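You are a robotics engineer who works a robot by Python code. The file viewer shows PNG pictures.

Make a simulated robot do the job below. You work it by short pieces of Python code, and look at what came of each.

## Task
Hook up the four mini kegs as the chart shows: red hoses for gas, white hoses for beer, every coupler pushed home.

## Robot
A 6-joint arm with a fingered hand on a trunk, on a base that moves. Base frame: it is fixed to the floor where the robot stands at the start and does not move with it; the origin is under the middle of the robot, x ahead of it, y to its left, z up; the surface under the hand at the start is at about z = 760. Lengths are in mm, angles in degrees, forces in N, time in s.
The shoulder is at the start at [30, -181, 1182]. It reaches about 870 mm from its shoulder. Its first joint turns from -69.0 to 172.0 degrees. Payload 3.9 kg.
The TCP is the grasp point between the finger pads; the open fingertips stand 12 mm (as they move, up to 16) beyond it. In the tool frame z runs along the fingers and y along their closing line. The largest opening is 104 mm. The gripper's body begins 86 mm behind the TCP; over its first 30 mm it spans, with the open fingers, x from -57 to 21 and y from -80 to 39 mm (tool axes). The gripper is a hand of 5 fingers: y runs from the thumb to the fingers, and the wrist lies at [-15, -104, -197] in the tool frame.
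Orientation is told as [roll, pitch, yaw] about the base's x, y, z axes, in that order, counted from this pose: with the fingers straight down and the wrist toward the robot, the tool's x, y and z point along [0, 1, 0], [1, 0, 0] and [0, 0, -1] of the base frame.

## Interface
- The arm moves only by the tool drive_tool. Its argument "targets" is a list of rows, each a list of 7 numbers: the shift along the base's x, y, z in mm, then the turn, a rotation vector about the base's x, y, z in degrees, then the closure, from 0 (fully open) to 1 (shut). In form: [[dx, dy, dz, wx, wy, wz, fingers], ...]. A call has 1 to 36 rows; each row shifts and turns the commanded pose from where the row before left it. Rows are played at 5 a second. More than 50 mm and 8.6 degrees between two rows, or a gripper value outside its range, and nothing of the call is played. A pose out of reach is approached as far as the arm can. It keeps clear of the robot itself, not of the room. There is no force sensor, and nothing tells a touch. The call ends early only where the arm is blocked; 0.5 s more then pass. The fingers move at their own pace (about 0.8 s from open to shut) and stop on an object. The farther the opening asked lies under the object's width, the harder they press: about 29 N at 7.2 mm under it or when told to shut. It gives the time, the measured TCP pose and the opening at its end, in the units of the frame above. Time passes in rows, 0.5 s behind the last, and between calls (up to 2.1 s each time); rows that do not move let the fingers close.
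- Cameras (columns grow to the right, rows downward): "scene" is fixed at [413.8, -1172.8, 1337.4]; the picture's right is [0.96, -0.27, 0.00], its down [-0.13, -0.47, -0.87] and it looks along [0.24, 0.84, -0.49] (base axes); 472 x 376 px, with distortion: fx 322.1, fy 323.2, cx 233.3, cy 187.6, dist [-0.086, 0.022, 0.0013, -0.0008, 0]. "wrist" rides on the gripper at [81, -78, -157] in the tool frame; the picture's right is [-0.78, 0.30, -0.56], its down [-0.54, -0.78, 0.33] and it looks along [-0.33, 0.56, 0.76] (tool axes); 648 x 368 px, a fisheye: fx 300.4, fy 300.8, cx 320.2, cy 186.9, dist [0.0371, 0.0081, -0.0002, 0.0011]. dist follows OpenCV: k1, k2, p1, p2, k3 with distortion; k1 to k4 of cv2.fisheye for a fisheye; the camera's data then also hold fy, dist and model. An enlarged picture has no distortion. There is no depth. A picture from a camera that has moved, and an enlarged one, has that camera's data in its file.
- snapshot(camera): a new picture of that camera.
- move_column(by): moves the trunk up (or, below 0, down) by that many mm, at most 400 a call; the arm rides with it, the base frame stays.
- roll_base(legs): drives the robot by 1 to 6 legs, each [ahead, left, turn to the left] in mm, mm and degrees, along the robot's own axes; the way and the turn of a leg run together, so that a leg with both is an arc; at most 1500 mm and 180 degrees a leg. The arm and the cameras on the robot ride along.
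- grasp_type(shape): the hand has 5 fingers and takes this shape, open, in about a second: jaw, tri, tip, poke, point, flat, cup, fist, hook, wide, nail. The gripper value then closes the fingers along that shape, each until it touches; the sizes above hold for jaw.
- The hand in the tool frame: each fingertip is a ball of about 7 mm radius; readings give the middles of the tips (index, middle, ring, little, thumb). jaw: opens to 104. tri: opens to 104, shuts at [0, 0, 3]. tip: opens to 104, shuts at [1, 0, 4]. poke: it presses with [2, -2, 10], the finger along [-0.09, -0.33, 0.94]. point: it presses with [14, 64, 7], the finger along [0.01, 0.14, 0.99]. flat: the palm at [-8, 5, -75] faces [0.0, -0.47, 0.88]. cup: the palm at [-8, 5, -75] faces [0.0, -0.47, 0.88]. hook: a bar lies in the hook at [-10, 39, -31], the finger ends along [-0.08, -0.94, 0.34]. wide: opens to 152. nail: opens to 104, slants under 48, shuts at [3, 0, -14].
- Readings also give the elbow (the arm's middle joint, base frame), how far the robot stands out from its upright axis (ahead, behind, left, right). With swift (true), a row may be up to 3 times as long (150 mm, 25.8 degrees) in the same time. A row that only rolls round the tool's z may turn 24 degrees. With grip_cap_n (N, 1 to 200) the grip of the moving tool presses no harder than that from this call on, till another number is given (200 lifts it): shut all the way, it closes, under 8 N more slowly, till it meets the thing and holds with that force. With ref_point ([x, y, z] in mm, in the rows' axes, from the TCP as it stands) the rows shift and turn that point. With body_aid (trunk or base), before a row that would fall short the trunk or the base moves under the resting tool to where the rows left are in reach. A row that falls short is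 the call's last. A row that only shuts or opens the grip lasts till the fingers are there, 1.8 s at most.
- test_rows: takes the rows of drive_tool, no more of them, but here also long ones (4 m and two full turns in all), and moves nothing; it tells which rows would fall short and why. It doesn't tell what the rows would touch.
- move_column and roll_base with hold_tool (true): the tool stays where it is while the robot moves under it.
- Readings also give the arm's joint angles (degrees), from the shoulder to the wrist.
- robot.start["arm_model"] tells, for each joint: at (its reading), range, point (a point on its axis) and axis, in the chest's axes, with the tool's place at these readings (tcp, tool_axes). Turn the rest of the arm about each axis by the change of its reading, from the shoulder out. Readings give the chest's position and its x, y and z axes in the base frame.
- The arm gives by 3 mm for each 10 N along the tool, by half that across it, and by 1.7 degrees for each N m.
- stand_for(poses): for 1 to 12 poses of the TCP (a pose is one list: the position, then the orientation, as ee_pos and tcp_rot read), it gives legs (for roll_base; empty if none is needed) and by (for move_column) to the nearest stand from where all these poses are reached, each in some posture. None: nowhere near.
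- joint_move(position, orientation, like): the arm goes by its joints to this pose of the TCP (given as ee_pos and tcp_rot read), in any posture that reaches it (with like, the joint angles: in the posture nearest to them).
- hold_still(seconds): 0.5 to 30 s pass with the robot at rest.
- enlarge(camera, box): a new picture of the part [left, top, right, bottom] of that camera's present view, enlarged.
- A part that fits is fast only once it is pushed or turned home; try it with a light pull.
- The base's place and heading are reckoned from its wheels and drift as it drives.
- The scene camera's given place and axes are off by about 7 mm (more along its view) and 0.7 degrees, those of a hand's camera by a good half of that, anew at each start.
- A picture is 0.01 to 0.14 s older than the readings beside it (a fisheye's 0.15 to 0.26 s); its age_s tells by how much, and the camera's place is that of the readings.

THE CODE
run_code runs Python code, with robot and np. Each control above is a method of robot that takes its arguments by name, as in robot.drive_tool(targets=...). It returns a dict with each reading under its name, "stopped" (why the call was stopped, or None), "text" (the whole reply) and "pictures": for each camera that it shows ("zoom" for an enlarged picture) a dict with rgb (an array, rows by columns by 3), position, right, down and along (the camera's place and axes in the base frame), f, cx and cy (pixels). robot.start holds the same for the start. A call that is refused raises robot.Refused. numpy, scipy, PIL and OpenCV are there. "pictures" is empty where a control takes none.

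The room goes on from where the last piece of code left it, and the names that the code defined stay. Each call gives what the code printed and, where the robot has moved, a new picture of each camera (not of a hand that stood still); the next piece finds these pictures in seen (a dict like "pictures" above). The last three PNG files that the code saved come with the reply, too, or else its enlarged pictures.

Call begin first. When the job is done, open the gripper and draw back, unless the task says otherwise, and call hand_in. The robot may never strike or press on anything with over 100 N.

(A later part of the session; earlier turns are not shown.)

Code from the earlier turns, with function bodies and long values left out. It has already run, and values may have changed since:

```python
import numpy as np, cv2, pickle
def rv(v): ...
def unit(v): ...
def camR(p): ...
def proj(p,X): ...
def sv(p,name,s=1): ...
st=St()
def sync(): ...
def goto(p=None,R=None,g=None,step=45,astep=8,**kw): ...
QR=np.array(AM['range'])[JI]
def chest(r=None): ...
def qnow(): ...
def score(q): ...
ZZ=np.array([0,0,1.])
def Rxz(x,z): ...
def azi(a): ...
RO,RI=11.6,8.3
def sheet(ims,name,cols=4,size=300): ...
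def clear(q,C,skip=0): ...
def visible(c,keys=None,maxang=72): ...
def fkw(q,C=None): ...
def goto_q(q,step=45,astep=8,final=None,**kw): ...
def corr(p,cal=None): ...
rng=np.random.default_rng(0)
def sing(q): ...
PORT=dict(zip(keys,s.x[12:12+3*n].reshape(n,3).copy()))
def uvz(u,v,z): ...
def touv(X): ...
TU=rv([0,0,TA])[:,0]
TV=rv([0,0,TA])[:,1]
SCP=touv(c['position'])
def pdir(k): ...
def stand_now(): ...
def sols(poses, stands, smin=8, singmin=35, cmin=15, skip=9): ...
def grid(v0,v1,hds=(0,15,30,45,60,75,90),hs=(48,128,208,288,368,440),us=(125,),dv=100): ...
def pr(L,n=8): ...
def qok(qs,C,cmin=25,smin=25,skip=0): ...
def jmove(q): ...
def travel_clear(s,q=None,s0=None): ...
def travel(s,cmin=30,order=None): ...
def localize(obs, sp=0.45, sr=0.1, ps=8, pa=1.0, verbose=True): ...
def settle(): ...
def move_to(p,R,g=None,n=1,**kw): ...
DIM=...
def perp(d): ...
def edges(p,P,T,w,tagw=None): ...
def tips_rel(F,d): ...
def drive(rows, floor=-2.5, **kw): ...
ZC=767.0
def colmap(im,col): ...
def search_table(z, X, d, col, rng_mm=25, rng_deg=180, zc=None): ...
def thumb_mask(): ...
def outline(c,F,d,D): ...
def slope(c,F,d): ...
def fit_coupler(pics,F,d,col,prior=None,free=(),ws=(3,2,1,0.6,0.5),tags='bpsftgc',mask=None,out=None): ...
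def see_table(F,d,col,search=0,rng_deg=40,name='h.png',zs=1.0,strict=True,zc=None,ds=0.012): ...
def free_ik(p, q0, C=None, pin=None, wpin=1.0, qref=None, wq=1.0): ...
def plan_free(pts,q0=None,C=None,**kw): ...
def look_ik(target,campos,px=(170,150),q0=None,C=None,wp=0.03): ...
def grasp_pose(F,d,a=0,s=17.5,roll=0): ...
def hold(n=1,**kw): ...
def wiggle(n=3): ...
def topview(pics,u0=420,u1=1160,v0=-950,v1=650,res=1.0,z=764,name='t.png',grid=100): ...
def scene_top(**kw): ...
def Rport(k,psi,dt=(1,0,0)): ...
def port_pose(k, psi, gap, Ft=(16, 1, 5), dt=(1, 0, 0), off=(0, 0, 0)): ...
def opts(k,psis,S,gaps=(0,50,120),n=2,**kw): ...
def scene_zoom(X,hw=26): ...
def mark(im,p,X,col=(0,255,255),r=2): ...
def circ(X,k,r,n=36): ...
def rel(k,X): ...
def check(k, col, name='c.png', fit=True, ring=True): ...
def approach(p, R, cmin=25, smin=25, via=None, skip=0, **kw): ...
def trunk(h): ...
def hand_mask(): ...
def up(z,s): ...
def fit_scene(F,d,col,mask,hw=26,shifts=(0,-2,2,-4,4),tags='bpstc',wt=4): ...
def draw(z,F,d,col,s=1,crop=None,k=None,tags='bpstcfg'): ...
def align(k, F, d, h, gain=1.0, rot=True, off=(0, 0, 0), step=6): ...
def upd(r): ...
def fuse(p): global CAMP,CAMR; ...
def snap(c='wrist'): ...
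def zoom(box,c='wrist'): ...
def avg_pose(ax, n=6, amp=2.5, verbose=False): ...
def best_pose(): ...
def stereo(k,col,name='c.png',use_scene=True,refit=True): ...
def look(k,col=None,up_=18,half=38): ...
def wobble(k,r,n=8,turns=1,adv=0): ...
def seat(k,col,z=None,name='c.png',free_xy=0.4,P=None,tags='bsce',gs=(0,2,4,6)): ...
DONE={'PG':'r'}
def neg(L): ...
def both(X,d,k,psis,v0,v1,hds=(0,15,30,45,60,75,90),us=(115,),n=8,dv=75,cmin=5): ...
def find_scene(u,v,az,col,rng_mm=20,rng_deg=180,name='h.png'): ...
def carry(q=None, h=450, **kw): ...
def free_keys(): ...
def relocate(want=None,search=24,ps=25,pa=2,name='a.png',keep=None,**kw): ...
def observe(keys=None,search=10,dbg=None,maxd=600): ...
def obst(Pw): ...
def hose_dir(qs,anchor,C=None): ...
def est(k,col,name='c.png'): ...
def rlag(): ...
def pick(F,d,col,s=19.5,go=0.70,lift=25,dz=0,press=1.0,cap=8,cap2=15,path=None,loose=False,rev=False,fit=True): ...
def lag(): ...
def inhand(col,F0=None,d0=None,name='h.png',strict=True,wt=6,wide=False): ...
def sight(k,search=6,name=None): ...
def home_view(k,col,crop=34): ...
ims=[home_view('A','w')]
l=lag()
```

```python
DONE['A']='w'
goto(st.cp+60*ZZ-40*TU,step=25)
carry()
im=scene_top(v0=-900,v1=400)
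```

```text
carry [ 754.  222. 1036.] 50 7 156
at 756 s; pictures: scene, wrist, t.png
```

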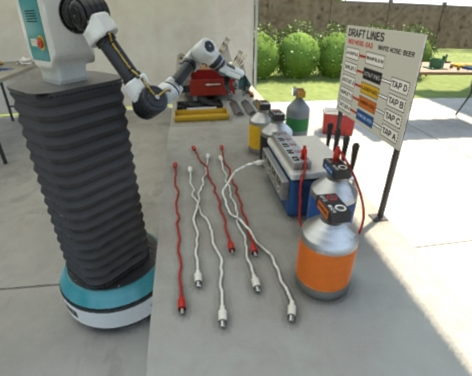

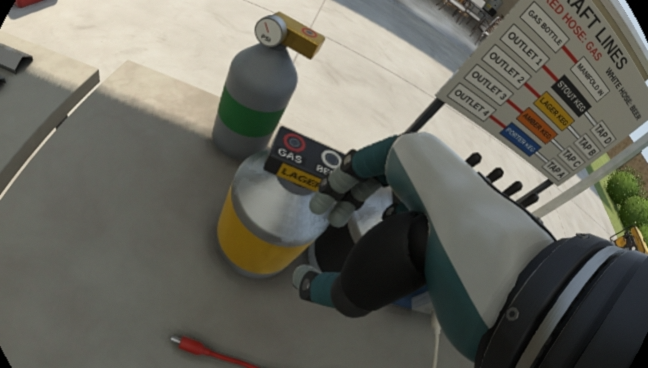

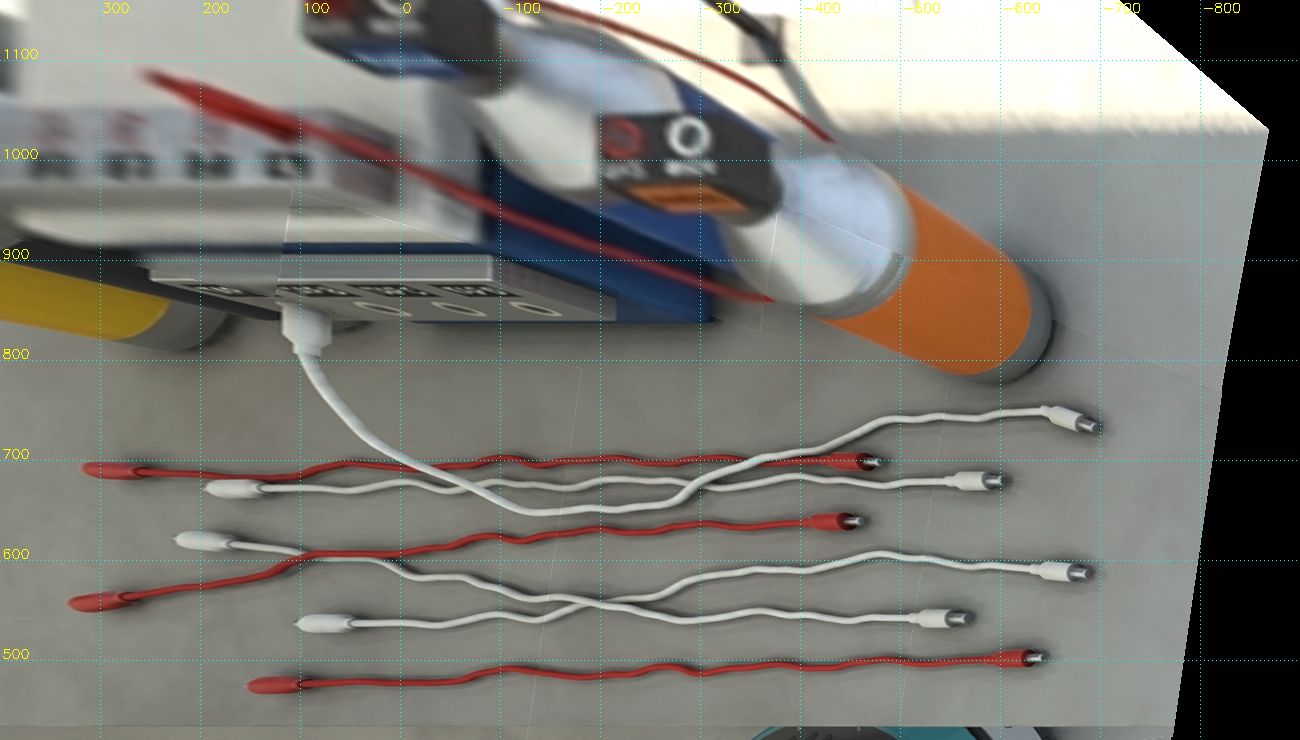

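```python
F,d=find_scene(740,-668,-110,'w',rng_mm=15,rng_deg=30)
Tn=touv(F); azn=np.degrees(np.arctan2(d@TV,d@TU))
G=grid(-1100,-200,us=(115,160),hds=(45,60,75,90,105),hs=(208,288,345,400,450),dv=75)
g,Rg=grasp_pose(F,d,s=19.5); print('direct'); pr(sols([(g+[0,0,100],Rg),(g,Rg)],G,cmin=0),4)
G=grid(-900,-100,us=(115,),hds=(0,15,30,45,60,75),hs=(168,208,248,288,345,400,450),dv=75)
g,Rg=grasp_pose(F-26*d,-d,s=13); print('reverse'); pr(neg(sols([(g+[0,0,100],Rg),(g,Rg)],G,cmin=0)),4)
for psi in (-20,-10,0,10,20,30,45):
    L=neg(sols([port_pose('PB',psi,gp,(20,1,4)) for gp in (0,60,130)],G,cmin=0)); print('psi',psi); pr(L,2)
print(st.r['text'][:900])
```

```text
scene F [ 737.78 -679.16  767.04] az -109 (88, 57, 0.056)
direct
reverse
36 (115, -525, 45, 450) [-15.  44.  96.   6. -69.  79.] [ -7.  31.  75.  -5. -54.  74.] 20
35 (115, -300, 15, 345) [ 19.  38.  86.  18. -72.  32.] [ 18.  30.  71.  12. -57.  30.] 20
35 (115, -375, 30, 400) [ -8.  52.  94.  19. -63.  62.] [ -1.  37.  75.   8. -51.  54.] 20
35 (115, -300, 15, 288) [ 21.  44.  95.  23. -80.  35.] [ 18.  36.  83.  16. -66.  33.] 20
psi -20
42 (115, -600, 60, 248) [ 21.  42.  89. -33. -44. -21.] [ 36.  45.  97. -16. -57. -42.] 17
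41 (115, -750, 75, 248) [ 27.  45.  76. -39. -48. -13.] [ 41.  47.  82. -25. -57. -35.] 17
psi -10
45 (115, -825, 75, 168) [ 44.  45.  80. -23. -46. -35.] [ 65.  42.  80. -14. -56. -57.] 23
44 (115, -675, 60, 168) [ 38.  41.  97. -13. -48. -44.] [ 60.  39.  97.  -3. -62. -64.] 17
psi 0
40 (115, -225, 15, 168) [  49.   41.   93.   71.  -43. -112.] [  68.   38.   90.   64.  -59. -104.] 16
38 (115, -900, 75, 168) [ 54.  38.  70. -17. -35. -48.] [ 73.  36.  69.  -8. -47. -68.] 16
psi 10
psi 20
psi 30
psi 45
clock: 755.8
ee_pos: [778.5, 99.0, 1028.7]
tcp_rot: [11.9, -7.1, -15.7]
finger_gap: 38.3
shape: tri
fingertips: [[8.2, 24.9, 3.7], [-9.0, 24.8, 3.4], [-25.7, -6.7, -55.5], [-37.4, -9.4, -62.1], [-0.2, -25.9, 1.7]]
joint angles: [7.4, 29.9, 0.0, 112.3, -0.1, -84.5, 60.2]
elbow: [408.8, -66.0, 1064.7]
joints allow a turn about the tool's z of: [60.0, -150.0]
trunk travel left (down, up): [-448.0, 9.0]
robot x, y, heading: [142.6, 168.7, 35.5]
stands out: [514.0, 306.0, 284.0, 485.0]
chest position: [124.5, 148.3, 1344.6]
chest axes: [[0.813, 0.5822, -0.0008], [-0.5822, 0.813, 0.0033], [0.0026, -0.0022, 1.0]]
at 756 s; pictures: h.png
```

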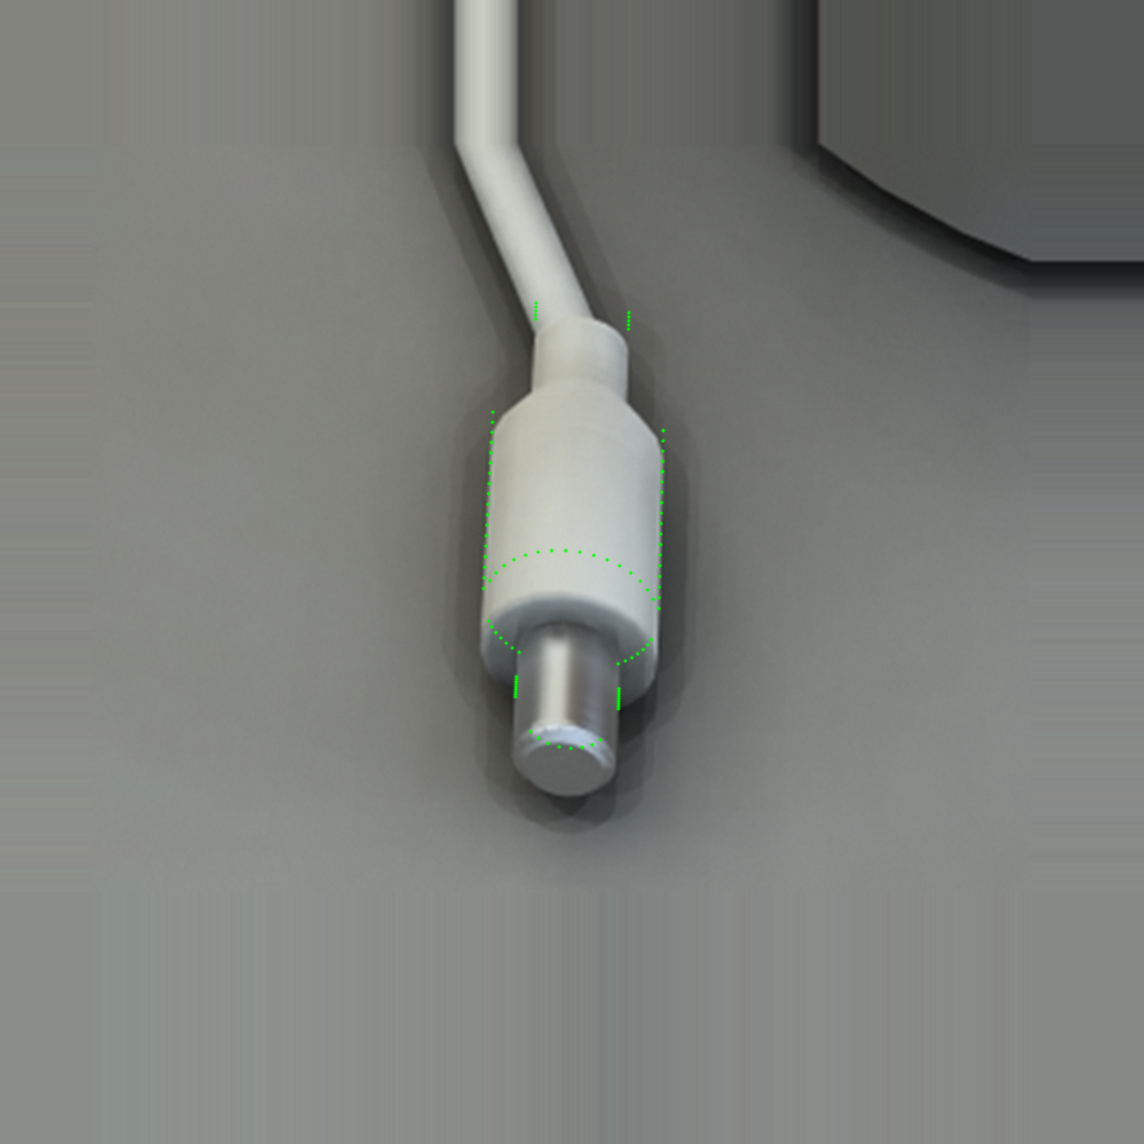

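```python
print(QR.T)
Tn=touv(F+6*d)
def rgp(F,d): return grasp_pose(F-26*d,-d,s=13)
G=grid(-700,-100,us=(115,),hds=(0,15,30,45,60),hs=(288,345,400,450),dv=75)
for a in (-30,-10,10,30):
    F1=uvz(670,-665,ZC)+13*azi(a); d1=azi(a)
    g0,R0_=rgp(uvz(*Tn),azi(azn)); g1,R1=rgp(F1,d1); gm,Rm=rgp(uvz(700,-680,ZC),azi((a+azn)/2)); g2,R2=grasp_pose(F1,d1,s=19.5)
    A=neg(sols([(g0+[0,0,100],R0_),(g0,R0_),(gm+[0,0,30],Rm),(g1,R1),(g1+[0,0,60],R1)],G,cmin=3))
    B=neg(sols([(g2+[0,0,100],R2),(g2,R2)],G,cmin=0)); bb={}
    for b in B: bb.setdefault(b[1][:3],b)
    out=sorted([(min(x[0],bb[x[1][:3]][0]),x,bb[x[1][:3]]) for x in A if x[1][:3] in bb],key=lambda t:-t[0])
    print('az',a,len(A),len(B))
    for s,x,b in out[:3]: print('  ',round(s),x[1],x[2][1].round(),x[2][3].round(),round(x[3]),'|',b[1],b[2][1].round(),round(b[3]))
G=grid(-900,-100,us=(115,),hds=(0,15,30,45,60,75),hs=(168,208,248,288),dv=75)
L=neg(sols([port_pose('PB',4,gp,(20,1,4)) for gp in (0,60,130)],G,cmin=0)); pr(L,12)
```

```text
[[ -66.  -23.    2. -164. -115. -172.]
 [ 170.  147.  144.  164.  115.  172.]]
az -30 33 0
az -10 23 9
   13 (115, -250, 15, 288) [ 16.  43.  79.  24. -61.  30.] [ 36.  50.  49.  77. -95. -93.] 26 | (115, -250, 15, 400) [ 29.  22.  44. -17. -83. 106.] 3
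   8 (115, -325, 15, 345) [ 18.  28.  73.   9. -58.  31.] [ 30.  41.  54.  72. -88. -88.] 26 | (115, -325, 15, 400) [ 28.  14.  49. -22. -89. 110.] 3
   8 (115, -325, 15, 288) [ 18.  34.  85.  13. -68.  34.] [ 25.  48.  70.  81. -90. -77.] 26 | (115, -325, 15, 400) [ 28.  14.  49. -22. -89. 110.] 3
az 10 4 28
az 30 0 42
39 (115, -225, 15, 168) [  51.   43.   90.   81.  -45. -119.] [  70.   40.   87.   72.  -60. -109.] 4
39 (115, -750, 60, 168) [ 45.  36.  92.   3. -39. -63.] [ 65.  34.  91.  11. -56. -76.] 4
38 (115, -900, 75, 168) [ 52.  40.  73.  -9. -33. -52.] [ 71.  38.  72.   0. -47. -71.] 4
37 (115, -150, 15, 168) [  52.   53.   81.   99.  -46. -131.] [  71.   49.   78.   85.  -61. -118.] 4
37 (115, -600, 45, 168) [ 43.  34. 102.  19. -42. -75.] [ 63.  32. 101.  24. -60. -81.] 4
37 (115, -750, 60, 208) [ 41.  33.  86.  -1. -32. -62.] [ 57.  33.  89.   8. -49. -74.] 4
37 (115, -225, 15, 208) [  47.   40.   85.   84.  -44. -127.] [  62.   39.   85.   74.  -56. -114.] 4
36 (115, -450, 30, 168) [ 45.  33. 104.  40. -43. -91.] [ 64.  31. 101.  40. -61. -89.] 4
35 (115, -600, 45, 208) [ 38.  30.  97.  18. -35. -78.] [ 54.  31.  99.  22. -53. -81.] 4
35 (115, -450, 30, 208) [ 39.  30.  99.  42. -38. -97.] [ 56.  30. 100.  40. -55. -92.] 4
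34 (115, -225, 15, 248) [  44.   37.   78.   89.  -43. -137.] [  56.   38.   82.   76.  -52. -120.] 4
33 (115, -300, 15, 168) [  53.   30.   95.   64.  -48. -112.] [  70.   28.   91.   58.  -62. -104.] 4
at 756 s; pictures: none, as the robot has not moved
```

```python
src='''
FL=np.diag([-1.,-1,1])
def Rport(k,psi,dt=(1,0,0)):
    dt=unit(dt)
    if dt[0]<0: return Rport(k,psi,FL@dt)@FL
    if len(k)==1: d=TU; e=rv(TU*psi)@(-ZZ)
    else: d=-ZZ; e=azi(psi)
    return Rxz(d,e)@Rxz(dt,[0,0,1.]).T
def port_pose(k,psi,gap,Ft=(20,1,4),dt=(1,0,0),off=(0,0,0)):
    R=Rport(k,psi,dt); return PORT[k]+np.array(off)-gap*pdir(k)-R@np.array(Ft,float),R
def rgp(F,d,s=19.5):
    d=unit([d[0],d[1],0]); return grasp_pose(np.array(F)-2*s*d,-d,0,s)
'''
a0=port_pose('PB',10,5,(20,1,4),unit([1,.05,.1])); open('lib35.py','w').write(src); exec(src); a1=port_pose('PB',10,5,(20,1,4),unit([1,.05,.1])); print(a0[0]-a1[0],np.abs(a0[1]-a1[1]).max())
for k,v0 in (('PB',-900),('AB',-1000),('SB',-400),('LB',-300)):
    G=grid(v0,v0+900,us=(115,),hds=(0,15,30,45,60,75),hs=(208,288,345,400,450),dv=75)
    for psi in (-30,-15,0,15,30):
        L=neg(sols([port_pose(k,psi,gp,(-20,1,4),(-1,0,0)) for gp in (0,60,130)],G,cmin=0)); print(k,'psi',psi,len(L),end=' '); pr(L,1) if L else print()
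```

```text
[-0.  0.  0.] 0.0024855262865967308
PB psi -30 0 
PB psi -15 4 11 (115, -225, 60, 450) [   5.   43.   41.  -46.  -77. -149.] [ -15.   62.   73.  -21.  -95. -158.] 3
PB psi 0 17 17 (115, -150, 15, 208) [ 48.  16.  70. -59. -49. 155.] [ 61.  16.  74. -49. -56. 135.] 1
PB psi 15 0 
PB psi 30 0 
AB psi -30 0 
AB psi -15 15 17 (115, -400, 30, 208) [ 32.  25.  93. -62. -84. 155.] [ 49.  26.  96. -59. -87. 135.] 2
AB psi 0 15 27 (115, -100, 0, 208) [ 46.  25.  70. -39. -33. 145.] [ 59.  25.  76. -23. -46. 123.] 0
AB psi 15 0 
AB psi 30 0 
SB psi -30 0 
SB psi -15 13 13 (115, 200, 30, 208) [ 45.  15.  75. -72. -79. 159.] [ 59.  16.  78. -70. -80. 142.] 2
SB psi 0 15 21 (115, 350, 15, 208) [ 41.  19.  81. -53. -53. 151.] [ 56.  19.  85. -43. -61. 131.] 0
SB psi 15 0 
SB psi 30 0 
LB psi -30 0 
LB psi -15 12 16 (115, 375, 30, 208) [ 40.  18.  82. -69. -80. 156.] [ 55.  19.  85. -66. -82. 139.] 3
LB psi 0 16 22 (115, 525, 15, 208) [ 37.  23.  86. -49. -54. 150.] [ 52.  23.  90. -39. -64. 130.] 1
LB psi 15 0 
LB psi 30 0
at 756 s; pictures: none, as the robot has not moved
```

```python
G=grid(-1150,-400,us=(115,150),hds=(60,75,90,105),hs=(288,345,400,450),dv=75)
for (u,v,a) in [(700,-700,-110),(670,-700,-110),(640,-710,-110),(670,-700,-130),(670,-700,-150),(700,-700,-150),(700,-700,-170),(670,-700,-90),(650,-700,-70)]:
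    g,Rg=grasp_pose(uvz(u,v,ZC),azi(a),s=19.5)
    L=neg(sols([(g+[0,0,100],Rg),(g,Rg)],G,cmin=0)); print((u,v,a),len(L),end=' '); pr(L,1) if L else print()
G=grid(-900,-200,us=(115,),hds=(0,15,30,45,60),hs=(288,345,400,450),dv=75)
for a in (-150,-170,170):
    F1=uvz(690,-700,ZC); d1=azi(a)
    g0,R0_=rgp(uvz(*Tn),azi(azn),13); g1,R1=rgp(F1,d1,13)
    A=neg(sols([(g0+[0,0,100],R0_),(g0,R0_),(g1,R1),(g1+[0,0,60],R1)],G,cmin=0)); print('place',a,end=' '); pr(A,1) if A else print()
```

```text
(700, -700, -110) 20 25 (150, -850, 75, 400) [ -4.  66.  81. 104. -85. -97.] [   8.   48.   62.   84.  -90. -110.] 5
(670, -700, -110) 28 27 (150, -850, 75, 450) [ -5.  58.  82.  96. -84. -97.] [   8.   42.   58.   79.  -87. -113.] 20
(640, -710, -110) 32 30 (150, -850, 75, 450) [-14.  62.  91. 100. -76. -93.] [  -1.   43.   70.   82.  -83. -106.] 42
(670, -700, -130) 43 32 (150, -925, 75, 400) [ -0.  60.  88.  95. -75. -72.] [  8.  45.  70.  82. -78. -86.] 42
(670, -700, -150) 51 39 (150, -850, 60, 400) [  4.  49.  96.  80. -76. -57.] [  8.  37.  79.  72. -75. -72.] 42
(700, -700, -150) 44 35 (150, -850, 60, 400) [ 10.  48.  88.  80. -80. -62.] [ 14.  37.  69.  72. -77. -78.] 31
(700, -700, -170) 49 38 (150, -1075, 75, 345) [ 22.  44.  84.  60. -73. -29.] [ 22.  36.  69.  57. -64. -42.] 29
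(670, -700, -90) 0 
(650, -700, -70) 7 16 (150, -925, 90, 450) [  -7.   60.   80.   93.  -97. -120.] [   8.   42.   54.   70.  -99. -137.] 13
place -150 32 (115, -375, 30, 450) [ -6.  44.  86.  14. -57.  57.] [  1.  33.  77.  -4. -78.  90.] 24
place -170 
place 170
at 756 s; pictures: none, as the robot has not moved
```

```python
print(SCP)
def common(seqs,G,n=5,cmins=None):
    Ls=[]
    for i,ps in enumerate(seqs):
        b={}
        for l in neg(sols(ps,G,cmin=0 if cmins is None else cmins[i])): b.setdefault(l[1][:3],l)
        Ls.append(b)
    ks=[k for k in Ls[0] if all(k in b for b in Ls)]; ks.sort(key=lambda k:-min(b[k][0] for b in Ls)); print([len(b) for b in Ls])
    for k in ks[:n]: print(k,*[f'| {round(b[k][0])} h{b[k][1][3]} {b[k][2][0].round()} c{round(b[k][3])}' for b in Ls])
    return ks,Ls
G=grid(-1000,-500,us=(120,),hds=(45,52,60,68,75),hs=(168,208,288,345,400,450),dv=50)
F1=uvz(665,-700,ZC); d1=azi(-140)
g0,R0_=rgp(uvz(*Tn),azi(azn),13); g1,R1=rgp(F1,d1,13); g2,R2=grasp_pose(F1,d1,s=19.5)
ks,Ls=common([[(g0+[0,0,100],R0_),(g0,R0_),(g1,R1),(g1+[0,0,60],R1)],[(g2+[0,0,100],R2),(g2,R2)],[port_pose('PB',4,gp) for gp in (0,60,130)]],G)
```

```text
[  550.73 -1122.53  1344.4 ]
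[30, 32, 32]
(120, -550, 45) | 26 h450 [-12.  40.  97.   3. -72.  77.] c26 | 25 h400 [ -7.  68.  83. 107. -83. -98.] c42 | 35 h208 [ 29.  42. 102.  19. -31. -67.] c4
(120, -600, 45) | 22 h450 [ -4.  30.  94.  -4. -76.  70.] c26 | 25 h400 [  1.  60.  85.  97. -88. -90.] c42 | 37 h168 [ 42.  33. 103.  19. -42. -74.] c3
(120, -600, 52) | 22 h450 [-17.  43. 100.   4. -75.  86.] c26 | 25 h450 [-13.  65.  80. 106. -75. -98.] c42 | 27 h208 [ 24.  48. 100.   7. -28. -51.] c4
(120, -650, 52) | 20 h450 [ -6.  33.  96.  -4. -79.  78.] c26 | 27 h450 [ -4.  58.  82.  96. -80. -91.] c42 | 41 h168 [ 39.  39. 102.  12. -40. -64.] c4
(120, -700, 52) | 17 h450 [  2.  24.  91. -11. -81.  73.] c26 | 29 h400 [  1.  58.  89.  94. -83. -81.] c42 | 32 h168 [ 48.  28.  96.   8. -42. -73.] c4
at 756 s; pictures: none, as the robot has not moved
```

```python
travel((120,-650,52,450))
relocate(['AG','AB','PB'],search=30)
```

```text
stand [ 135. -650.   52.  448.] turn_first 56
loc [['PB', 'AG', 'AB']] shift [ 0.98 -3.8   0.  ] dyaw -0.65 maxres 0.7
at 765 s; pictures: scene, wrist, a.png
```

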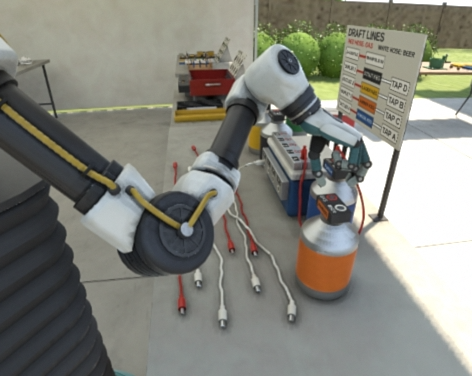

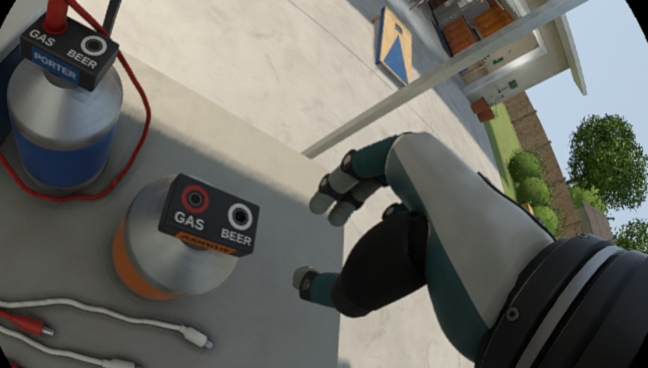

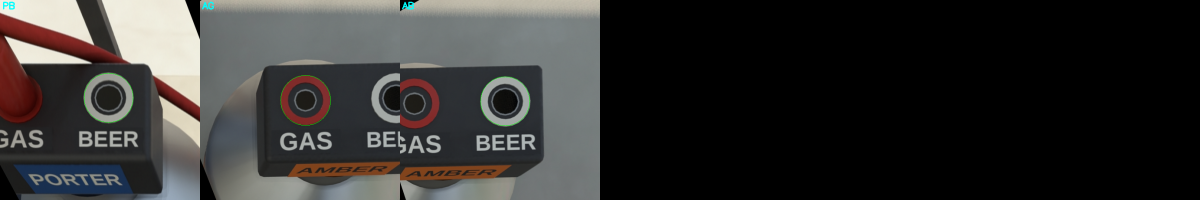

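```python
F,d=see_table(uvz(*Tn),azi(azn),'w',search=12,rng_deg=15,zs=0.4,strict=False)
g,Rg=rgp(F,d,13); st.g=0.7
approach(g+[0,0,110],Rg,step=30,astep=6,cmin=20); settle()
move_to(g+[0,0,40]-25*Rg[:,0],Rg,0.7); settle()
F,d=see_table(F,d,'w',search=8,rng_deg=10,zs=0.4,strict=False)
```

```text
table F [ 736.34 -685.24  767.43] az -109.0 dz -0.0 (94, 92, 0.024) score 0.88
  no: [ -9.  34. 101.  -3. -83.  81.] -1 101 182
  no: [  -9.   56.   98. -161.   79.  -96.] 6 5 207
Traceback (most recent call last):
  File "code141", line 3, in <module>
    approach(g+[0,0,110],Rg,step=30,astep=6,cmin=20); settle()
    ~~~~~~~~^^^^^^^^^^^^^^^^^^^^^^^^^^^^^^^^^^^^^^^^
AssertionError: no path
at 765 s; pictures: h.png
```

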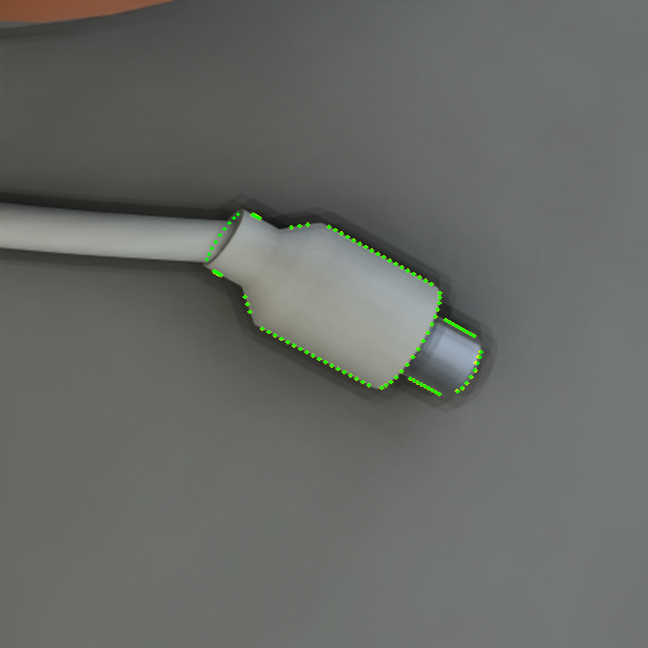

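```python
approach(g+[0,0,250]-70*TU,Rg,step=30,astep=6,cmin=20)
approach(g+[0,0,110]-25*Rg[:,0]-10*TU,Rg,step=30,astep=6,cmin=20); settle()
move_to(g+[0,0,40]-25*Rg[:,0],Rg,0.7); settle()
F,d=see_table(F,d,'w',search=8,rng_deg=10,zs=0.4,strict=False)
```

```text
Traceback (most recent call last):
  File "code142", line 1, in <module>
    approach(g+[0,0,250]-70*TU,Rg,step=30,astep=6,cmin=20)
    ~~~~~~~~^^^^^^^^^^^^^^^^^^^^^^^^^^^^^^^^^^^^^^^^^^^^^^
AssertionError: no path
at 765 s; pictures: none, as the robot has not moved
```

```python
src='''
def via_path(q1,cmin=25,smin=25,q0=None,C=None,N=400,skip=0):
    q0=qnow() if q0 is None else q0; C=C or chest(); ce=min(cmin,clear(q0,C,skip)[0]-2,clear(q1,C,skip)[0]-2); se=min(smin,sing(q0)[0]-2,sing(q1)[0]-2)
    def ok(qs):
        c,s,sc=qok(qs,C,skip=skip); return c>ce and s>se and sc>15
    if ok([q0,q1]): return [q1]
    for sg in (6,12,20,30):
        Q=q0+(q1-q0)*rng.uniform(.25,.75,(N,1))+rng.normal(0,sg,(N,6)); Q=Q[(score(Q)>8)]; Q=Q[clear(Q,C,skip)>ce+10]
        for q in Q[np.argsort(np.linalg.norm(Q-q0,axis=1)+np.linalg.norm(Q-q1,axis=1))][:120]:
            if ok([q0,q,q1]): return [q,q1]
def approach(p,R,cmin=25,smin=25,skip=0,dry=False,**kw):
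    L=sols([(p,R)],[stand_now()],smin=2,singmin=25,cmin=-50); q0=qnow()
    L=sorted([l[2][0] for l in L if l[2][0][4]*q0[4]>0],key=lambda q:np.abs(q-q0).sum()); assert L,'no posture'
    qs=via_path(L[0],cmin,smin,skip=skip); assert qs,'no path'
    if dry: return qs
    sync()
    for q in qs[:-1]: print('via',touv(fkw(q)[0]).round()); goto_q(q,**kw); sync()
    return goto_q(qs[-1],final=(np.array(p),R),**kw)
'''
open('lib36.py','w').write(src); exec(src)
approach(g+[0,0,100]-25*Rg[:,0],Rg,step=30,astep=6,cmin=25); settle()
move_to(g+[0,0,40]-25*Rg[:,0],Rg,0.7); settle()
F,d=see_table(F,d,'w',search=8,rng_deg=10,zs=0.4,strict=False)
```

```text
via [ 797. -693.  985.]
table F [ 735.68 -685.17  768.05] az -109.1 dz 0.01 (94, 93, 0.035) score 0.89
at 770 s; pictures: scene, wrist, h.png
```

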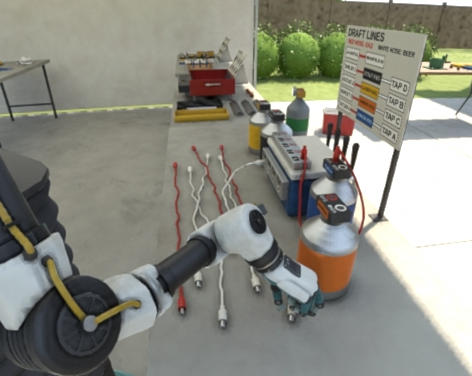

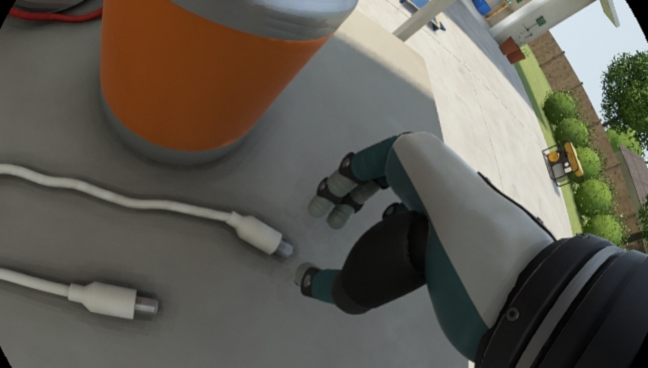

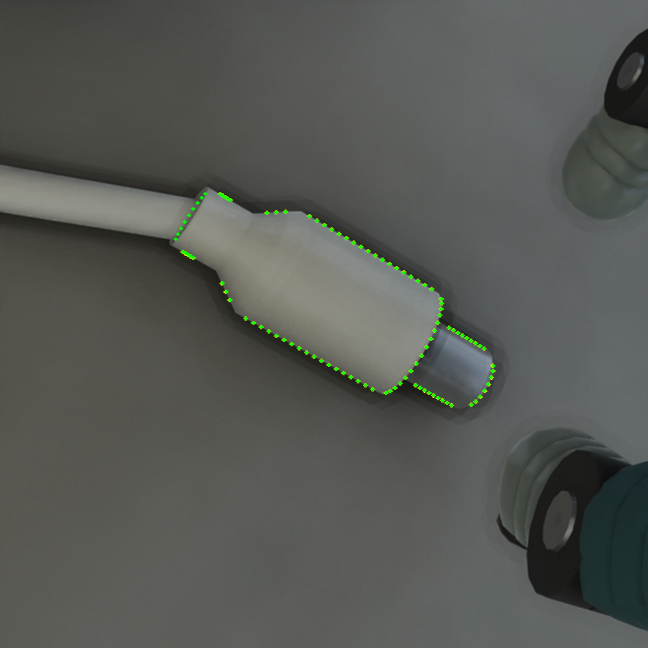

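```python
src='''
def relay(F1,d1,s=13,rev=True,up_=60):
    g1,R1=rgp(F1,d1,s) if rev else grasp_pose(F1,d1,s=s)
    goto(g1+[0,0,12],R1,step=12,astep=4); goto(g1+[0,0,0.5],R1,step=5); goto(g=0.72); hold(2)
    goto(st.cp+[0,0,20],step=8); goto(st.cp+[0,0,up_-20],step=20); settle()
'''
open('lib37.py','w').write(src); exec(src)
pick(F,d,'w',rev=True,fit=False,lift=12)
F1=uvz(665,-700,ZC); d1=azi(-140)
relay(F1,d1)
goto(st.cp-25*st.R[:,0]); settle()
F,d=see_table(F1,d1,'w',search=20,rng_deg=40,zs=0.4,strict=False)
```

```text
down [ 0.25 -1.22  0.89]
closed 20.4 [0.37 0.54 0.8 ]
[[8.7, 13.1, 4.3], [-8.2, 14.5, 3.4], [-25.5, -4.2, -65.3], [-36.5, -5.1, -70.4], [1.3, -13.3, 3.1]]
table F [ 666.79 -699.6   767.13] az -139.1 dz -0.01 (94, 85, 0.019) score 0.79
at 789 s; pictures: scene, wrist, h.png
```

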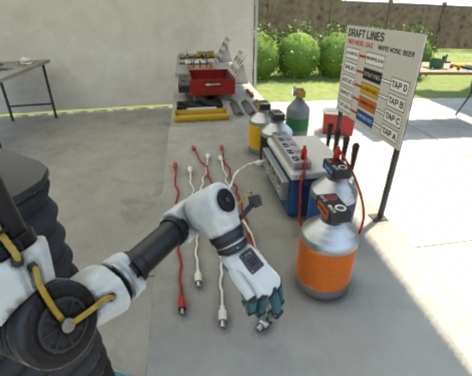

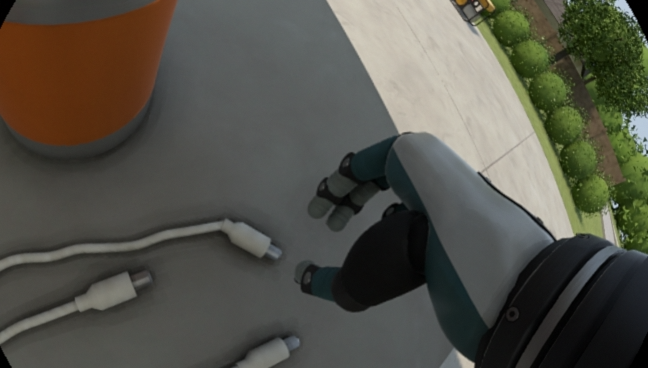

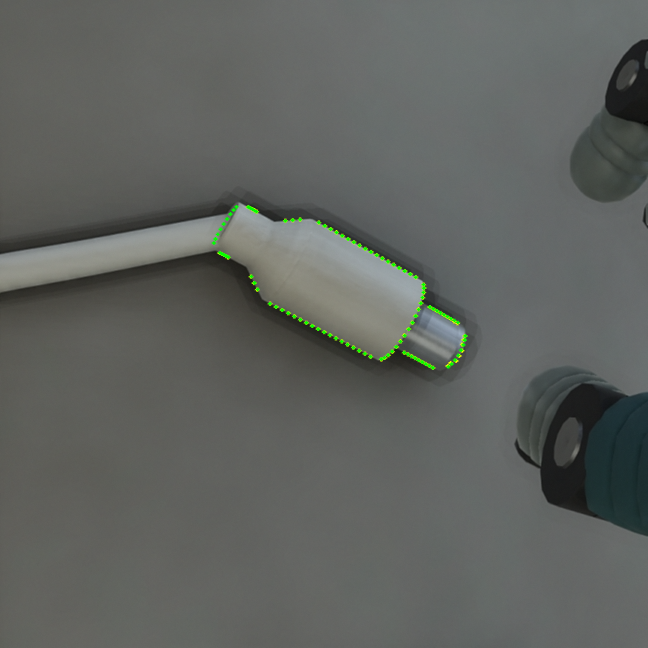

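```python
goto(st.cp+[0,0,50],step=25)
g,Rg=grasp_pose(F,d,s=19.5); pr(neg(sols([(g+[0,0,100],Rg),(g,Rg)],[stand_now()],cmin=0)))
approach(g+[0,0,100],Rg,step=30,astep=7,cmin=30); settle()
F,d=see_table(F,d,'w',search=10,rng_deg=10,zs=0.4)
pick(F,d,'w')
```

```text
31 (136, -656, 53, 448) [ -9.  61.  87.  99. -76. -90.] [   3.   43.   64.   82.  -81. -104.] 42
table F [ 666.08 -700.34  767.49] az -139.3 dz -0.0 (108, 100, 0.015) score 0.84
table F [ 666.28 -698.78  768.14] az -139.5 dz -0.01 (108, 101, 0.025) score 0.0
down [-0.65 -1.07  0.22]
closed 17.2 [1.1  1.07 0.4 ]
inhand F [20.55  2.49  4.95] tip [34.04  2.83  5.09] tilt 0.6 yaw 1.4 (84, 79, 0.035) gap 13.4
[[8.2, 15.7, 3.6], [-8.5, 13.8, 4.5], [-26.4, -3.7, -65.6], [-36.9, -5.8, -71.1], [1.8, -10.7, 1.4]]
at 809 s; pictures: scene, wrist, h.png
```

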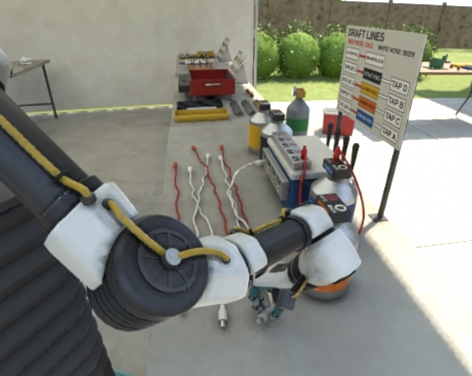

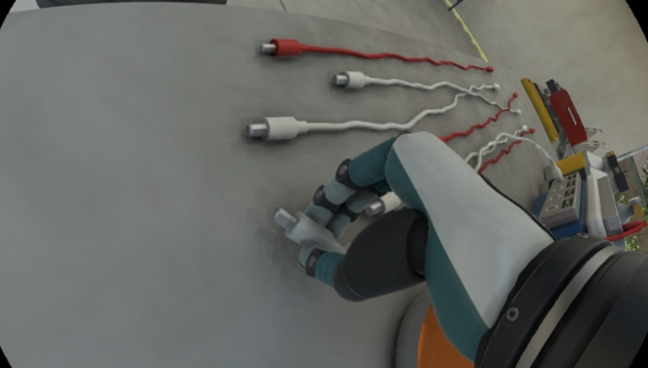

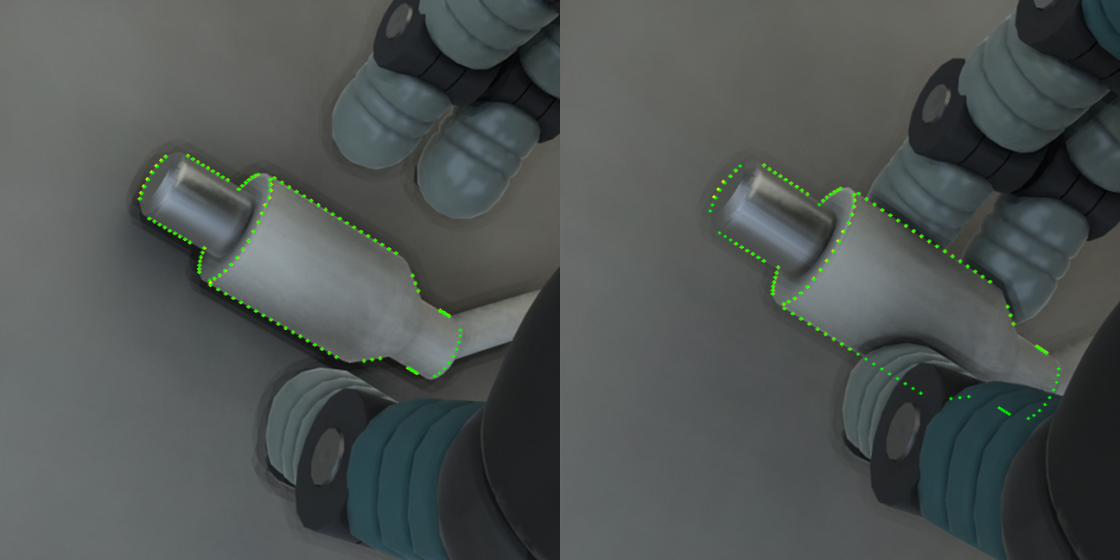

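```python
psi=4
s0=stand_now()
p,R=port_pose('PB',psi,110,st.Ft,st.dt)
for h in (168,208,248,288,345,400,448):
    S=[(*s0[:3],h)]
    print(h,end=' '); L=neg(sols([port_pose('PB',psi,gp,st.Ft,st.dt) for gp in (0,60,110)],S,cmin=-5,smin=0,singmin=10)); pr(L,1) if L else print('-')
    for nm,P in (('mid',uvz(740,-480,1050)),('mid2',uvz(700,-520,950))):
        L=neg(sols([(P,R)],S,cmin=-5,smin=0,singmin=10)); print('    ',nm,end=' '); pr(L,1) if L else print('-')
print(qnow())
```

```text
168 38 (136, -656, 53, 168) [ 37.  41. 105.  10. -44. -62.] [ 55.  39. 105.  18. -60. -72.] 4
     mid -
     mid2 -
208 41 (136, -656, 53, 208) [ 32.  36. 100.   7. -37. -63.] [ 47.  37. 103.  15. -53. -71.] 4
     mid 3 (136, -656, 53, 208) [ 15.  37. 141.  -6. -64. -51.] [ 15.  37. 141.  -6. -64. -51.] 13
     mid2 -
248 35 (136, -656, 53, 248) [ 28.  32.  94.   3. -30. -64.] [ 40.  35. 100.  12. -46. -70.] 4
     mid 8 (136, -656, 53, 248) [  8.  30. 136. -11. -55. -54.] [  8.  30. 136. -11. -55. -54.] 32
     mid2 12 (136, -656, 53, 248) [-17.  33. 131. -39. -36. -24.] [-17.  33. 131. -39. -36. -24.] 53
288 28 (136, -656, 53, 288) [ 25.  29.  88.  -0. -23. -64.] [ 35.  33.  96.   9. -40. -70.] 4
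     mid 14 (136, -656, 53, 288) [  3.  25. 130. -15. -46. -54.] [  3.  25. 130. -15. -46. -54.] 60
     mid2 14 (136, -656, 53, 288) [-18.  27. 123. -48. -28. -19.] [-18.  27. 123. -48. -28. -19.] 70
345 15 (136, -656, 53, 345) [ 23.  25.  77.  -7. -12. -60.] [ 29.  30.  90.   6. -31. -69.] 4
     mid 22 (136, -656, 53, 345) [ -3.  20. 122. -22. -34. -51.] [ -3.  20. 122. -22. -34. -51.] 112
     mid2 16 (136, -656, 53, 345) [-20.  26. 110. -71. -21.   6.] [-20.  26. 110. -71. -21.   6.] 84
400 -
     mid 18 (136, -656, 53, 400) [ -7.  18. 111. -35. -23. -39.] [ -7.  18. 111. -35. -23. -39.] 149
     mid2 22 (136, -656, 53, 400) [-19.  27.  99. -97. -19.  34.] [-19.  27.  99. -97. -19.  34.] 84
448 -
     mid 11 (136, -656, 53, 448) [ -9.  20. 100. -62. -16.  -8.] [ -9.  20. 100. -62. -16.  -8.] 149
     mid2 25 (136, -656, 53, 448) [ -18.   26.   90. -117.  -20.   54.] [ -18.   26.   90. -117.  -20.   54.] 84
[  0.2  46.4  71.3  84.9 -80.8 -98.4]
at 809 s; pictures: none, as the robot has not moved
```

```python
goto(st.cp+40*ZZ+30*TV,step=12); goto(uvz(650,-600,890),step=15); print(qnow())
trunk(345); print(qnow(),st.r['finger_gap'])
qs=approach(uvz(730,-480,1050),R,dry=True); print(qs)
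hose_dir([qnow()]+qs,(720,-200,800))
```

```text
[ -0.7  49.   95.9  84.  -82.7 -74.2]
[ -5.6  73.3 109.2 104.5 -70.9 -65.1] 13.3
[array([ -3.75,  18.14, 123.18, -22.55, -34.97, -53.12])]
[ 645. -598.  893.] down [-0.  0.  1.] anchor [-0.8  0.6  0.2] 416
[ 697. -552.  864.] down [0.4 0.1 0.9] anchor [-0.5  0.8  0.3] 358
[ 735. -506.  890.] down [0.7 0.2 0.7] anchor [-0.1  0.9  0.3] 319
[ 746. -480.  959.] down [0.9 0.1 0.4] anchor [0.3 0.9 0.3] 323
[ 725. -479. 1049.] down [1. 0. 0.] anchor [0.6 0.8 0. ] 374
at 814 s; pictures: scene, wrist
```

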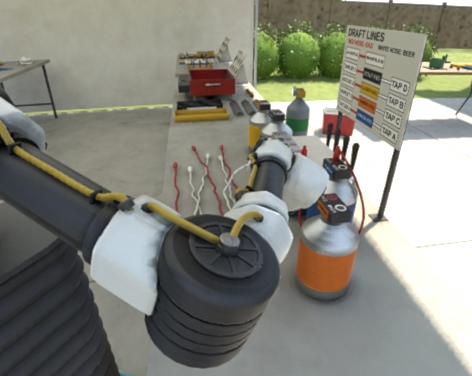

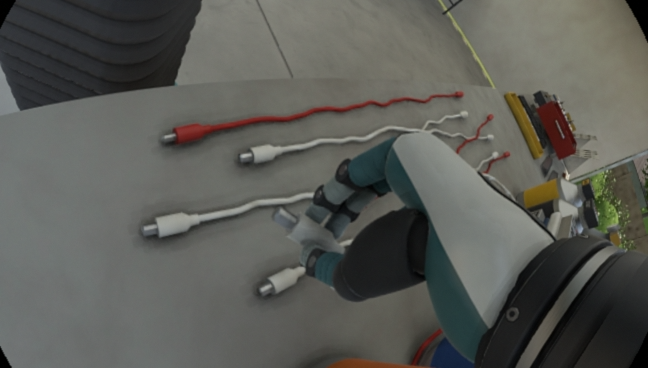

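```python
approach(uvz(730,-480,1050),R,step=20,astep=4)
p,R=port_pose('PB',psi,130,st.Ft,st.dt)
approach(p-60*TU,R,step=20,astep=4)
trunk(230); settle()
im=inhand('w')
print(visible(corr(snap()),free_keys()))
```

```text
inhand F [20.16  1.27  4.86] tip [33.64  1.    4.18] tilt -2.9 yaw -1.2 (89, 71, 0.047) gap 11.9
[]
at 826 s; pictures: scene, wrist, h.png
```

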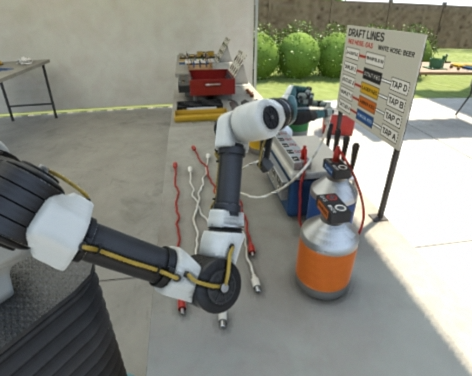

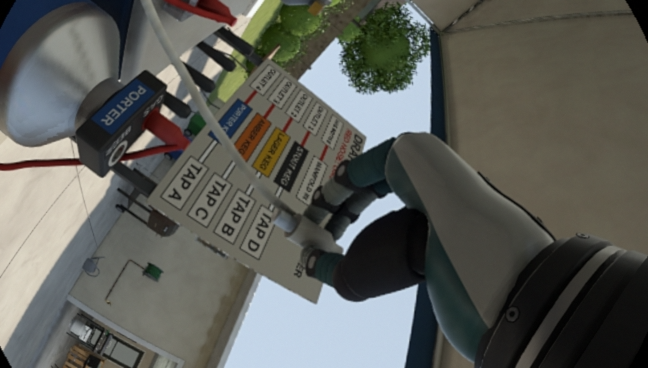

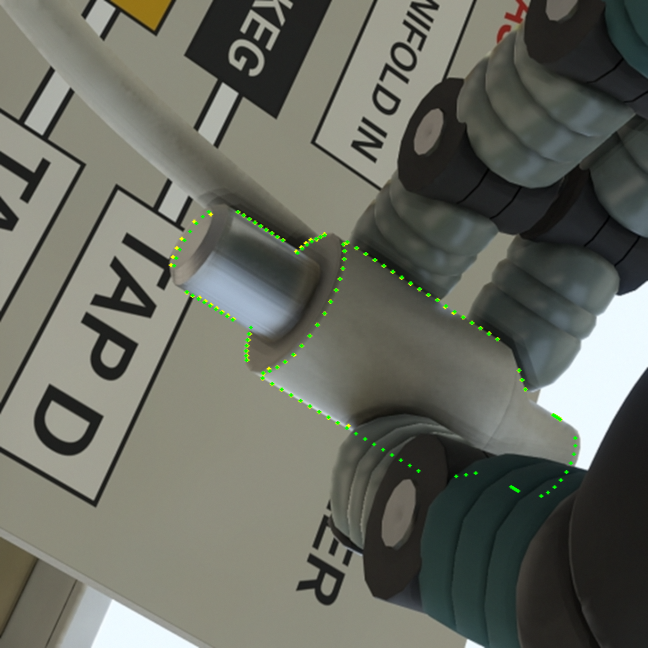

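```python
f,imA=sight('PB')
move_to(*port_pose('PB',psi,75,st.Ft,st.dt),step=12); settle()
sv(look('PB',up_=40,half=75),'c.png')
```

```text
PB ring at [2.9  1.91 0.  ] across ray [0.03 0.67 0.96] rad 11.68 rms 0.03 90 1.0
at 829 s; pictures: scene, wrist
```

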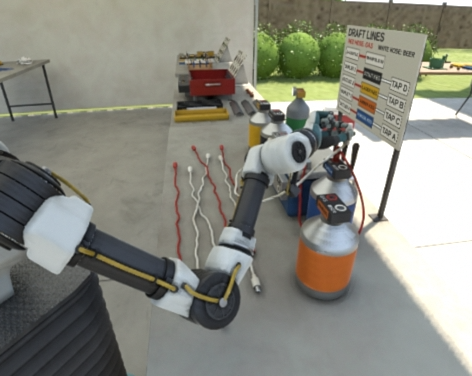

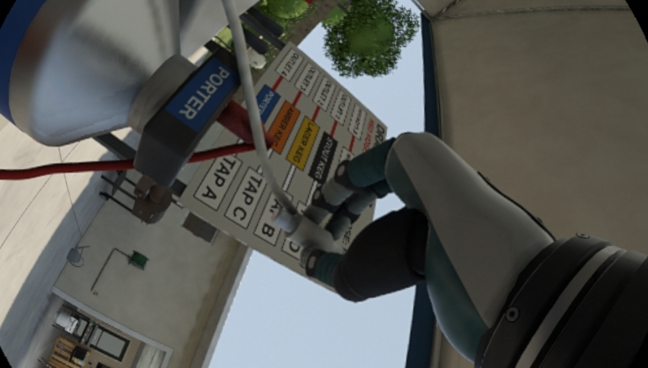

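```python
z=scene_zoom(PORT['PB']+40*ZZ-20*TU,40); sv(z,'c1.png')
st.obs=st.obs+[[f]]; localize(st.obs,ps=5,pa=.5)
```

```text
loc [['PB', 'AG', 'AB'], ['PB']] shift [0.04 0.3  0.  ] dyaw 0.01 maxres 1.8
at 829 s; pictures: c1.png
```

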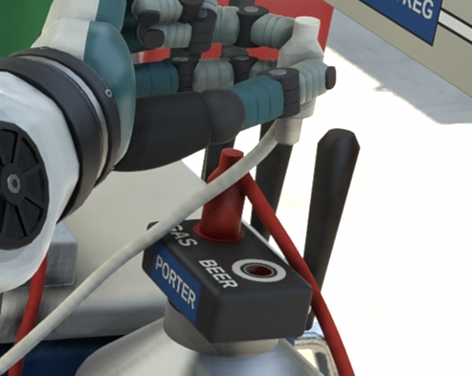

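```python
move_to(*port_pose('PB',psi,34,st.Ft,st.dt),step=8); 
print(avg_pose(ZZ,6)); settle()
F,d=stereo('PB','w')
z=scene_zoom(PORT['PB']+25*ZZ-10*TU,28); sv(z,'c1.png')
```

```text
[0.65 0.4  0.45]
inhand F [20.97  0.79  3.69] tip [34.45  0.71  2.96] tilt -3.1 yaw -0.3 (91, 73, 0.046) gap 11.9
scene fit (54, 47, 0.047) views 30 depth change 1.0 scene lateral -0.45
  tip [ 1.13  0.44 19.56] face [ 1.1   0.2  32.76] axis off [ 1.02 -0.12  0.  ] Ft [20.66  1.2   4.51] dt [ 1.   -0.   -0.05]
at 836 s; pictures: scene, wrist, c.png, c1.png
```

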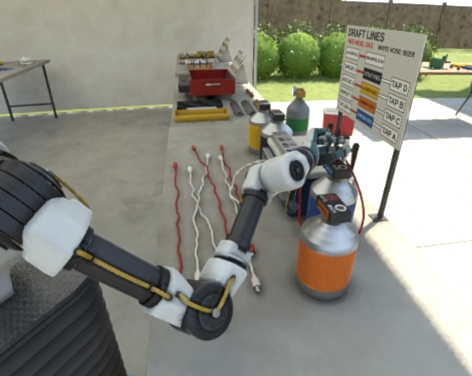

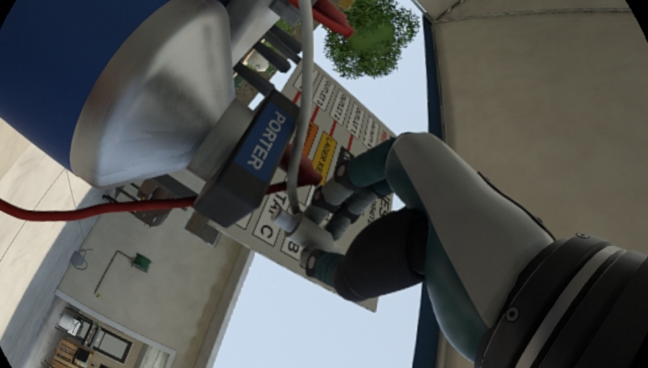

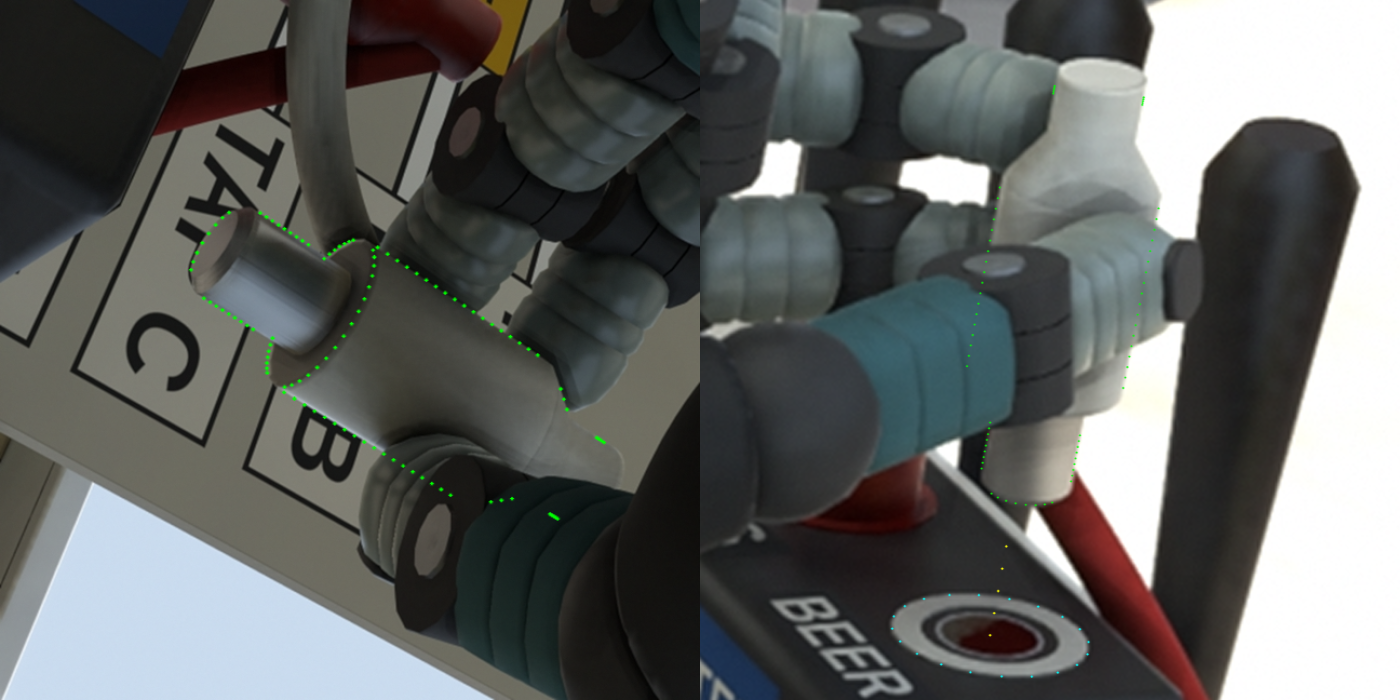

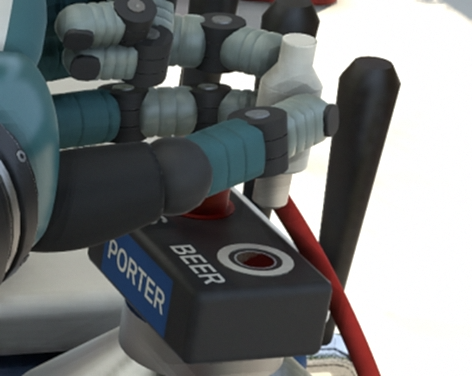

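```python
align('PB',F,d,10,gain=.9)
F,d=stereo('PB','w',name='c1.png')
align('PB',F,d,2.5,gain=.8); snap()
F,d=est('PB','w')
```

```text
inhand F [20.73  1.11  4.23] tip [34.21  1.02  3.49] tilt -3.2 yaw -0.4 (91, 71, 0.043) gap 11.9
scene fit (53, 35, 0.111) views 30 depth change 0.0 scene lateral -0.01
  tip [-0.25 -0.14  9.91] face [-0.13 -0.06 23.11] axis off [-0.38  0.53  0.  ] Ft [20.72  1.13  4.26] dt [ 1.   -0.01 -0.06]
model tip [-0.05 -0.03  2.5 ] scene tip [ 0.83 -0.26  2.96] (53, 43, 0.081) lag [ 0.66 -0.44  0.61]
at 839 s; pictures: scene, wrist, c1.png, c.png
```

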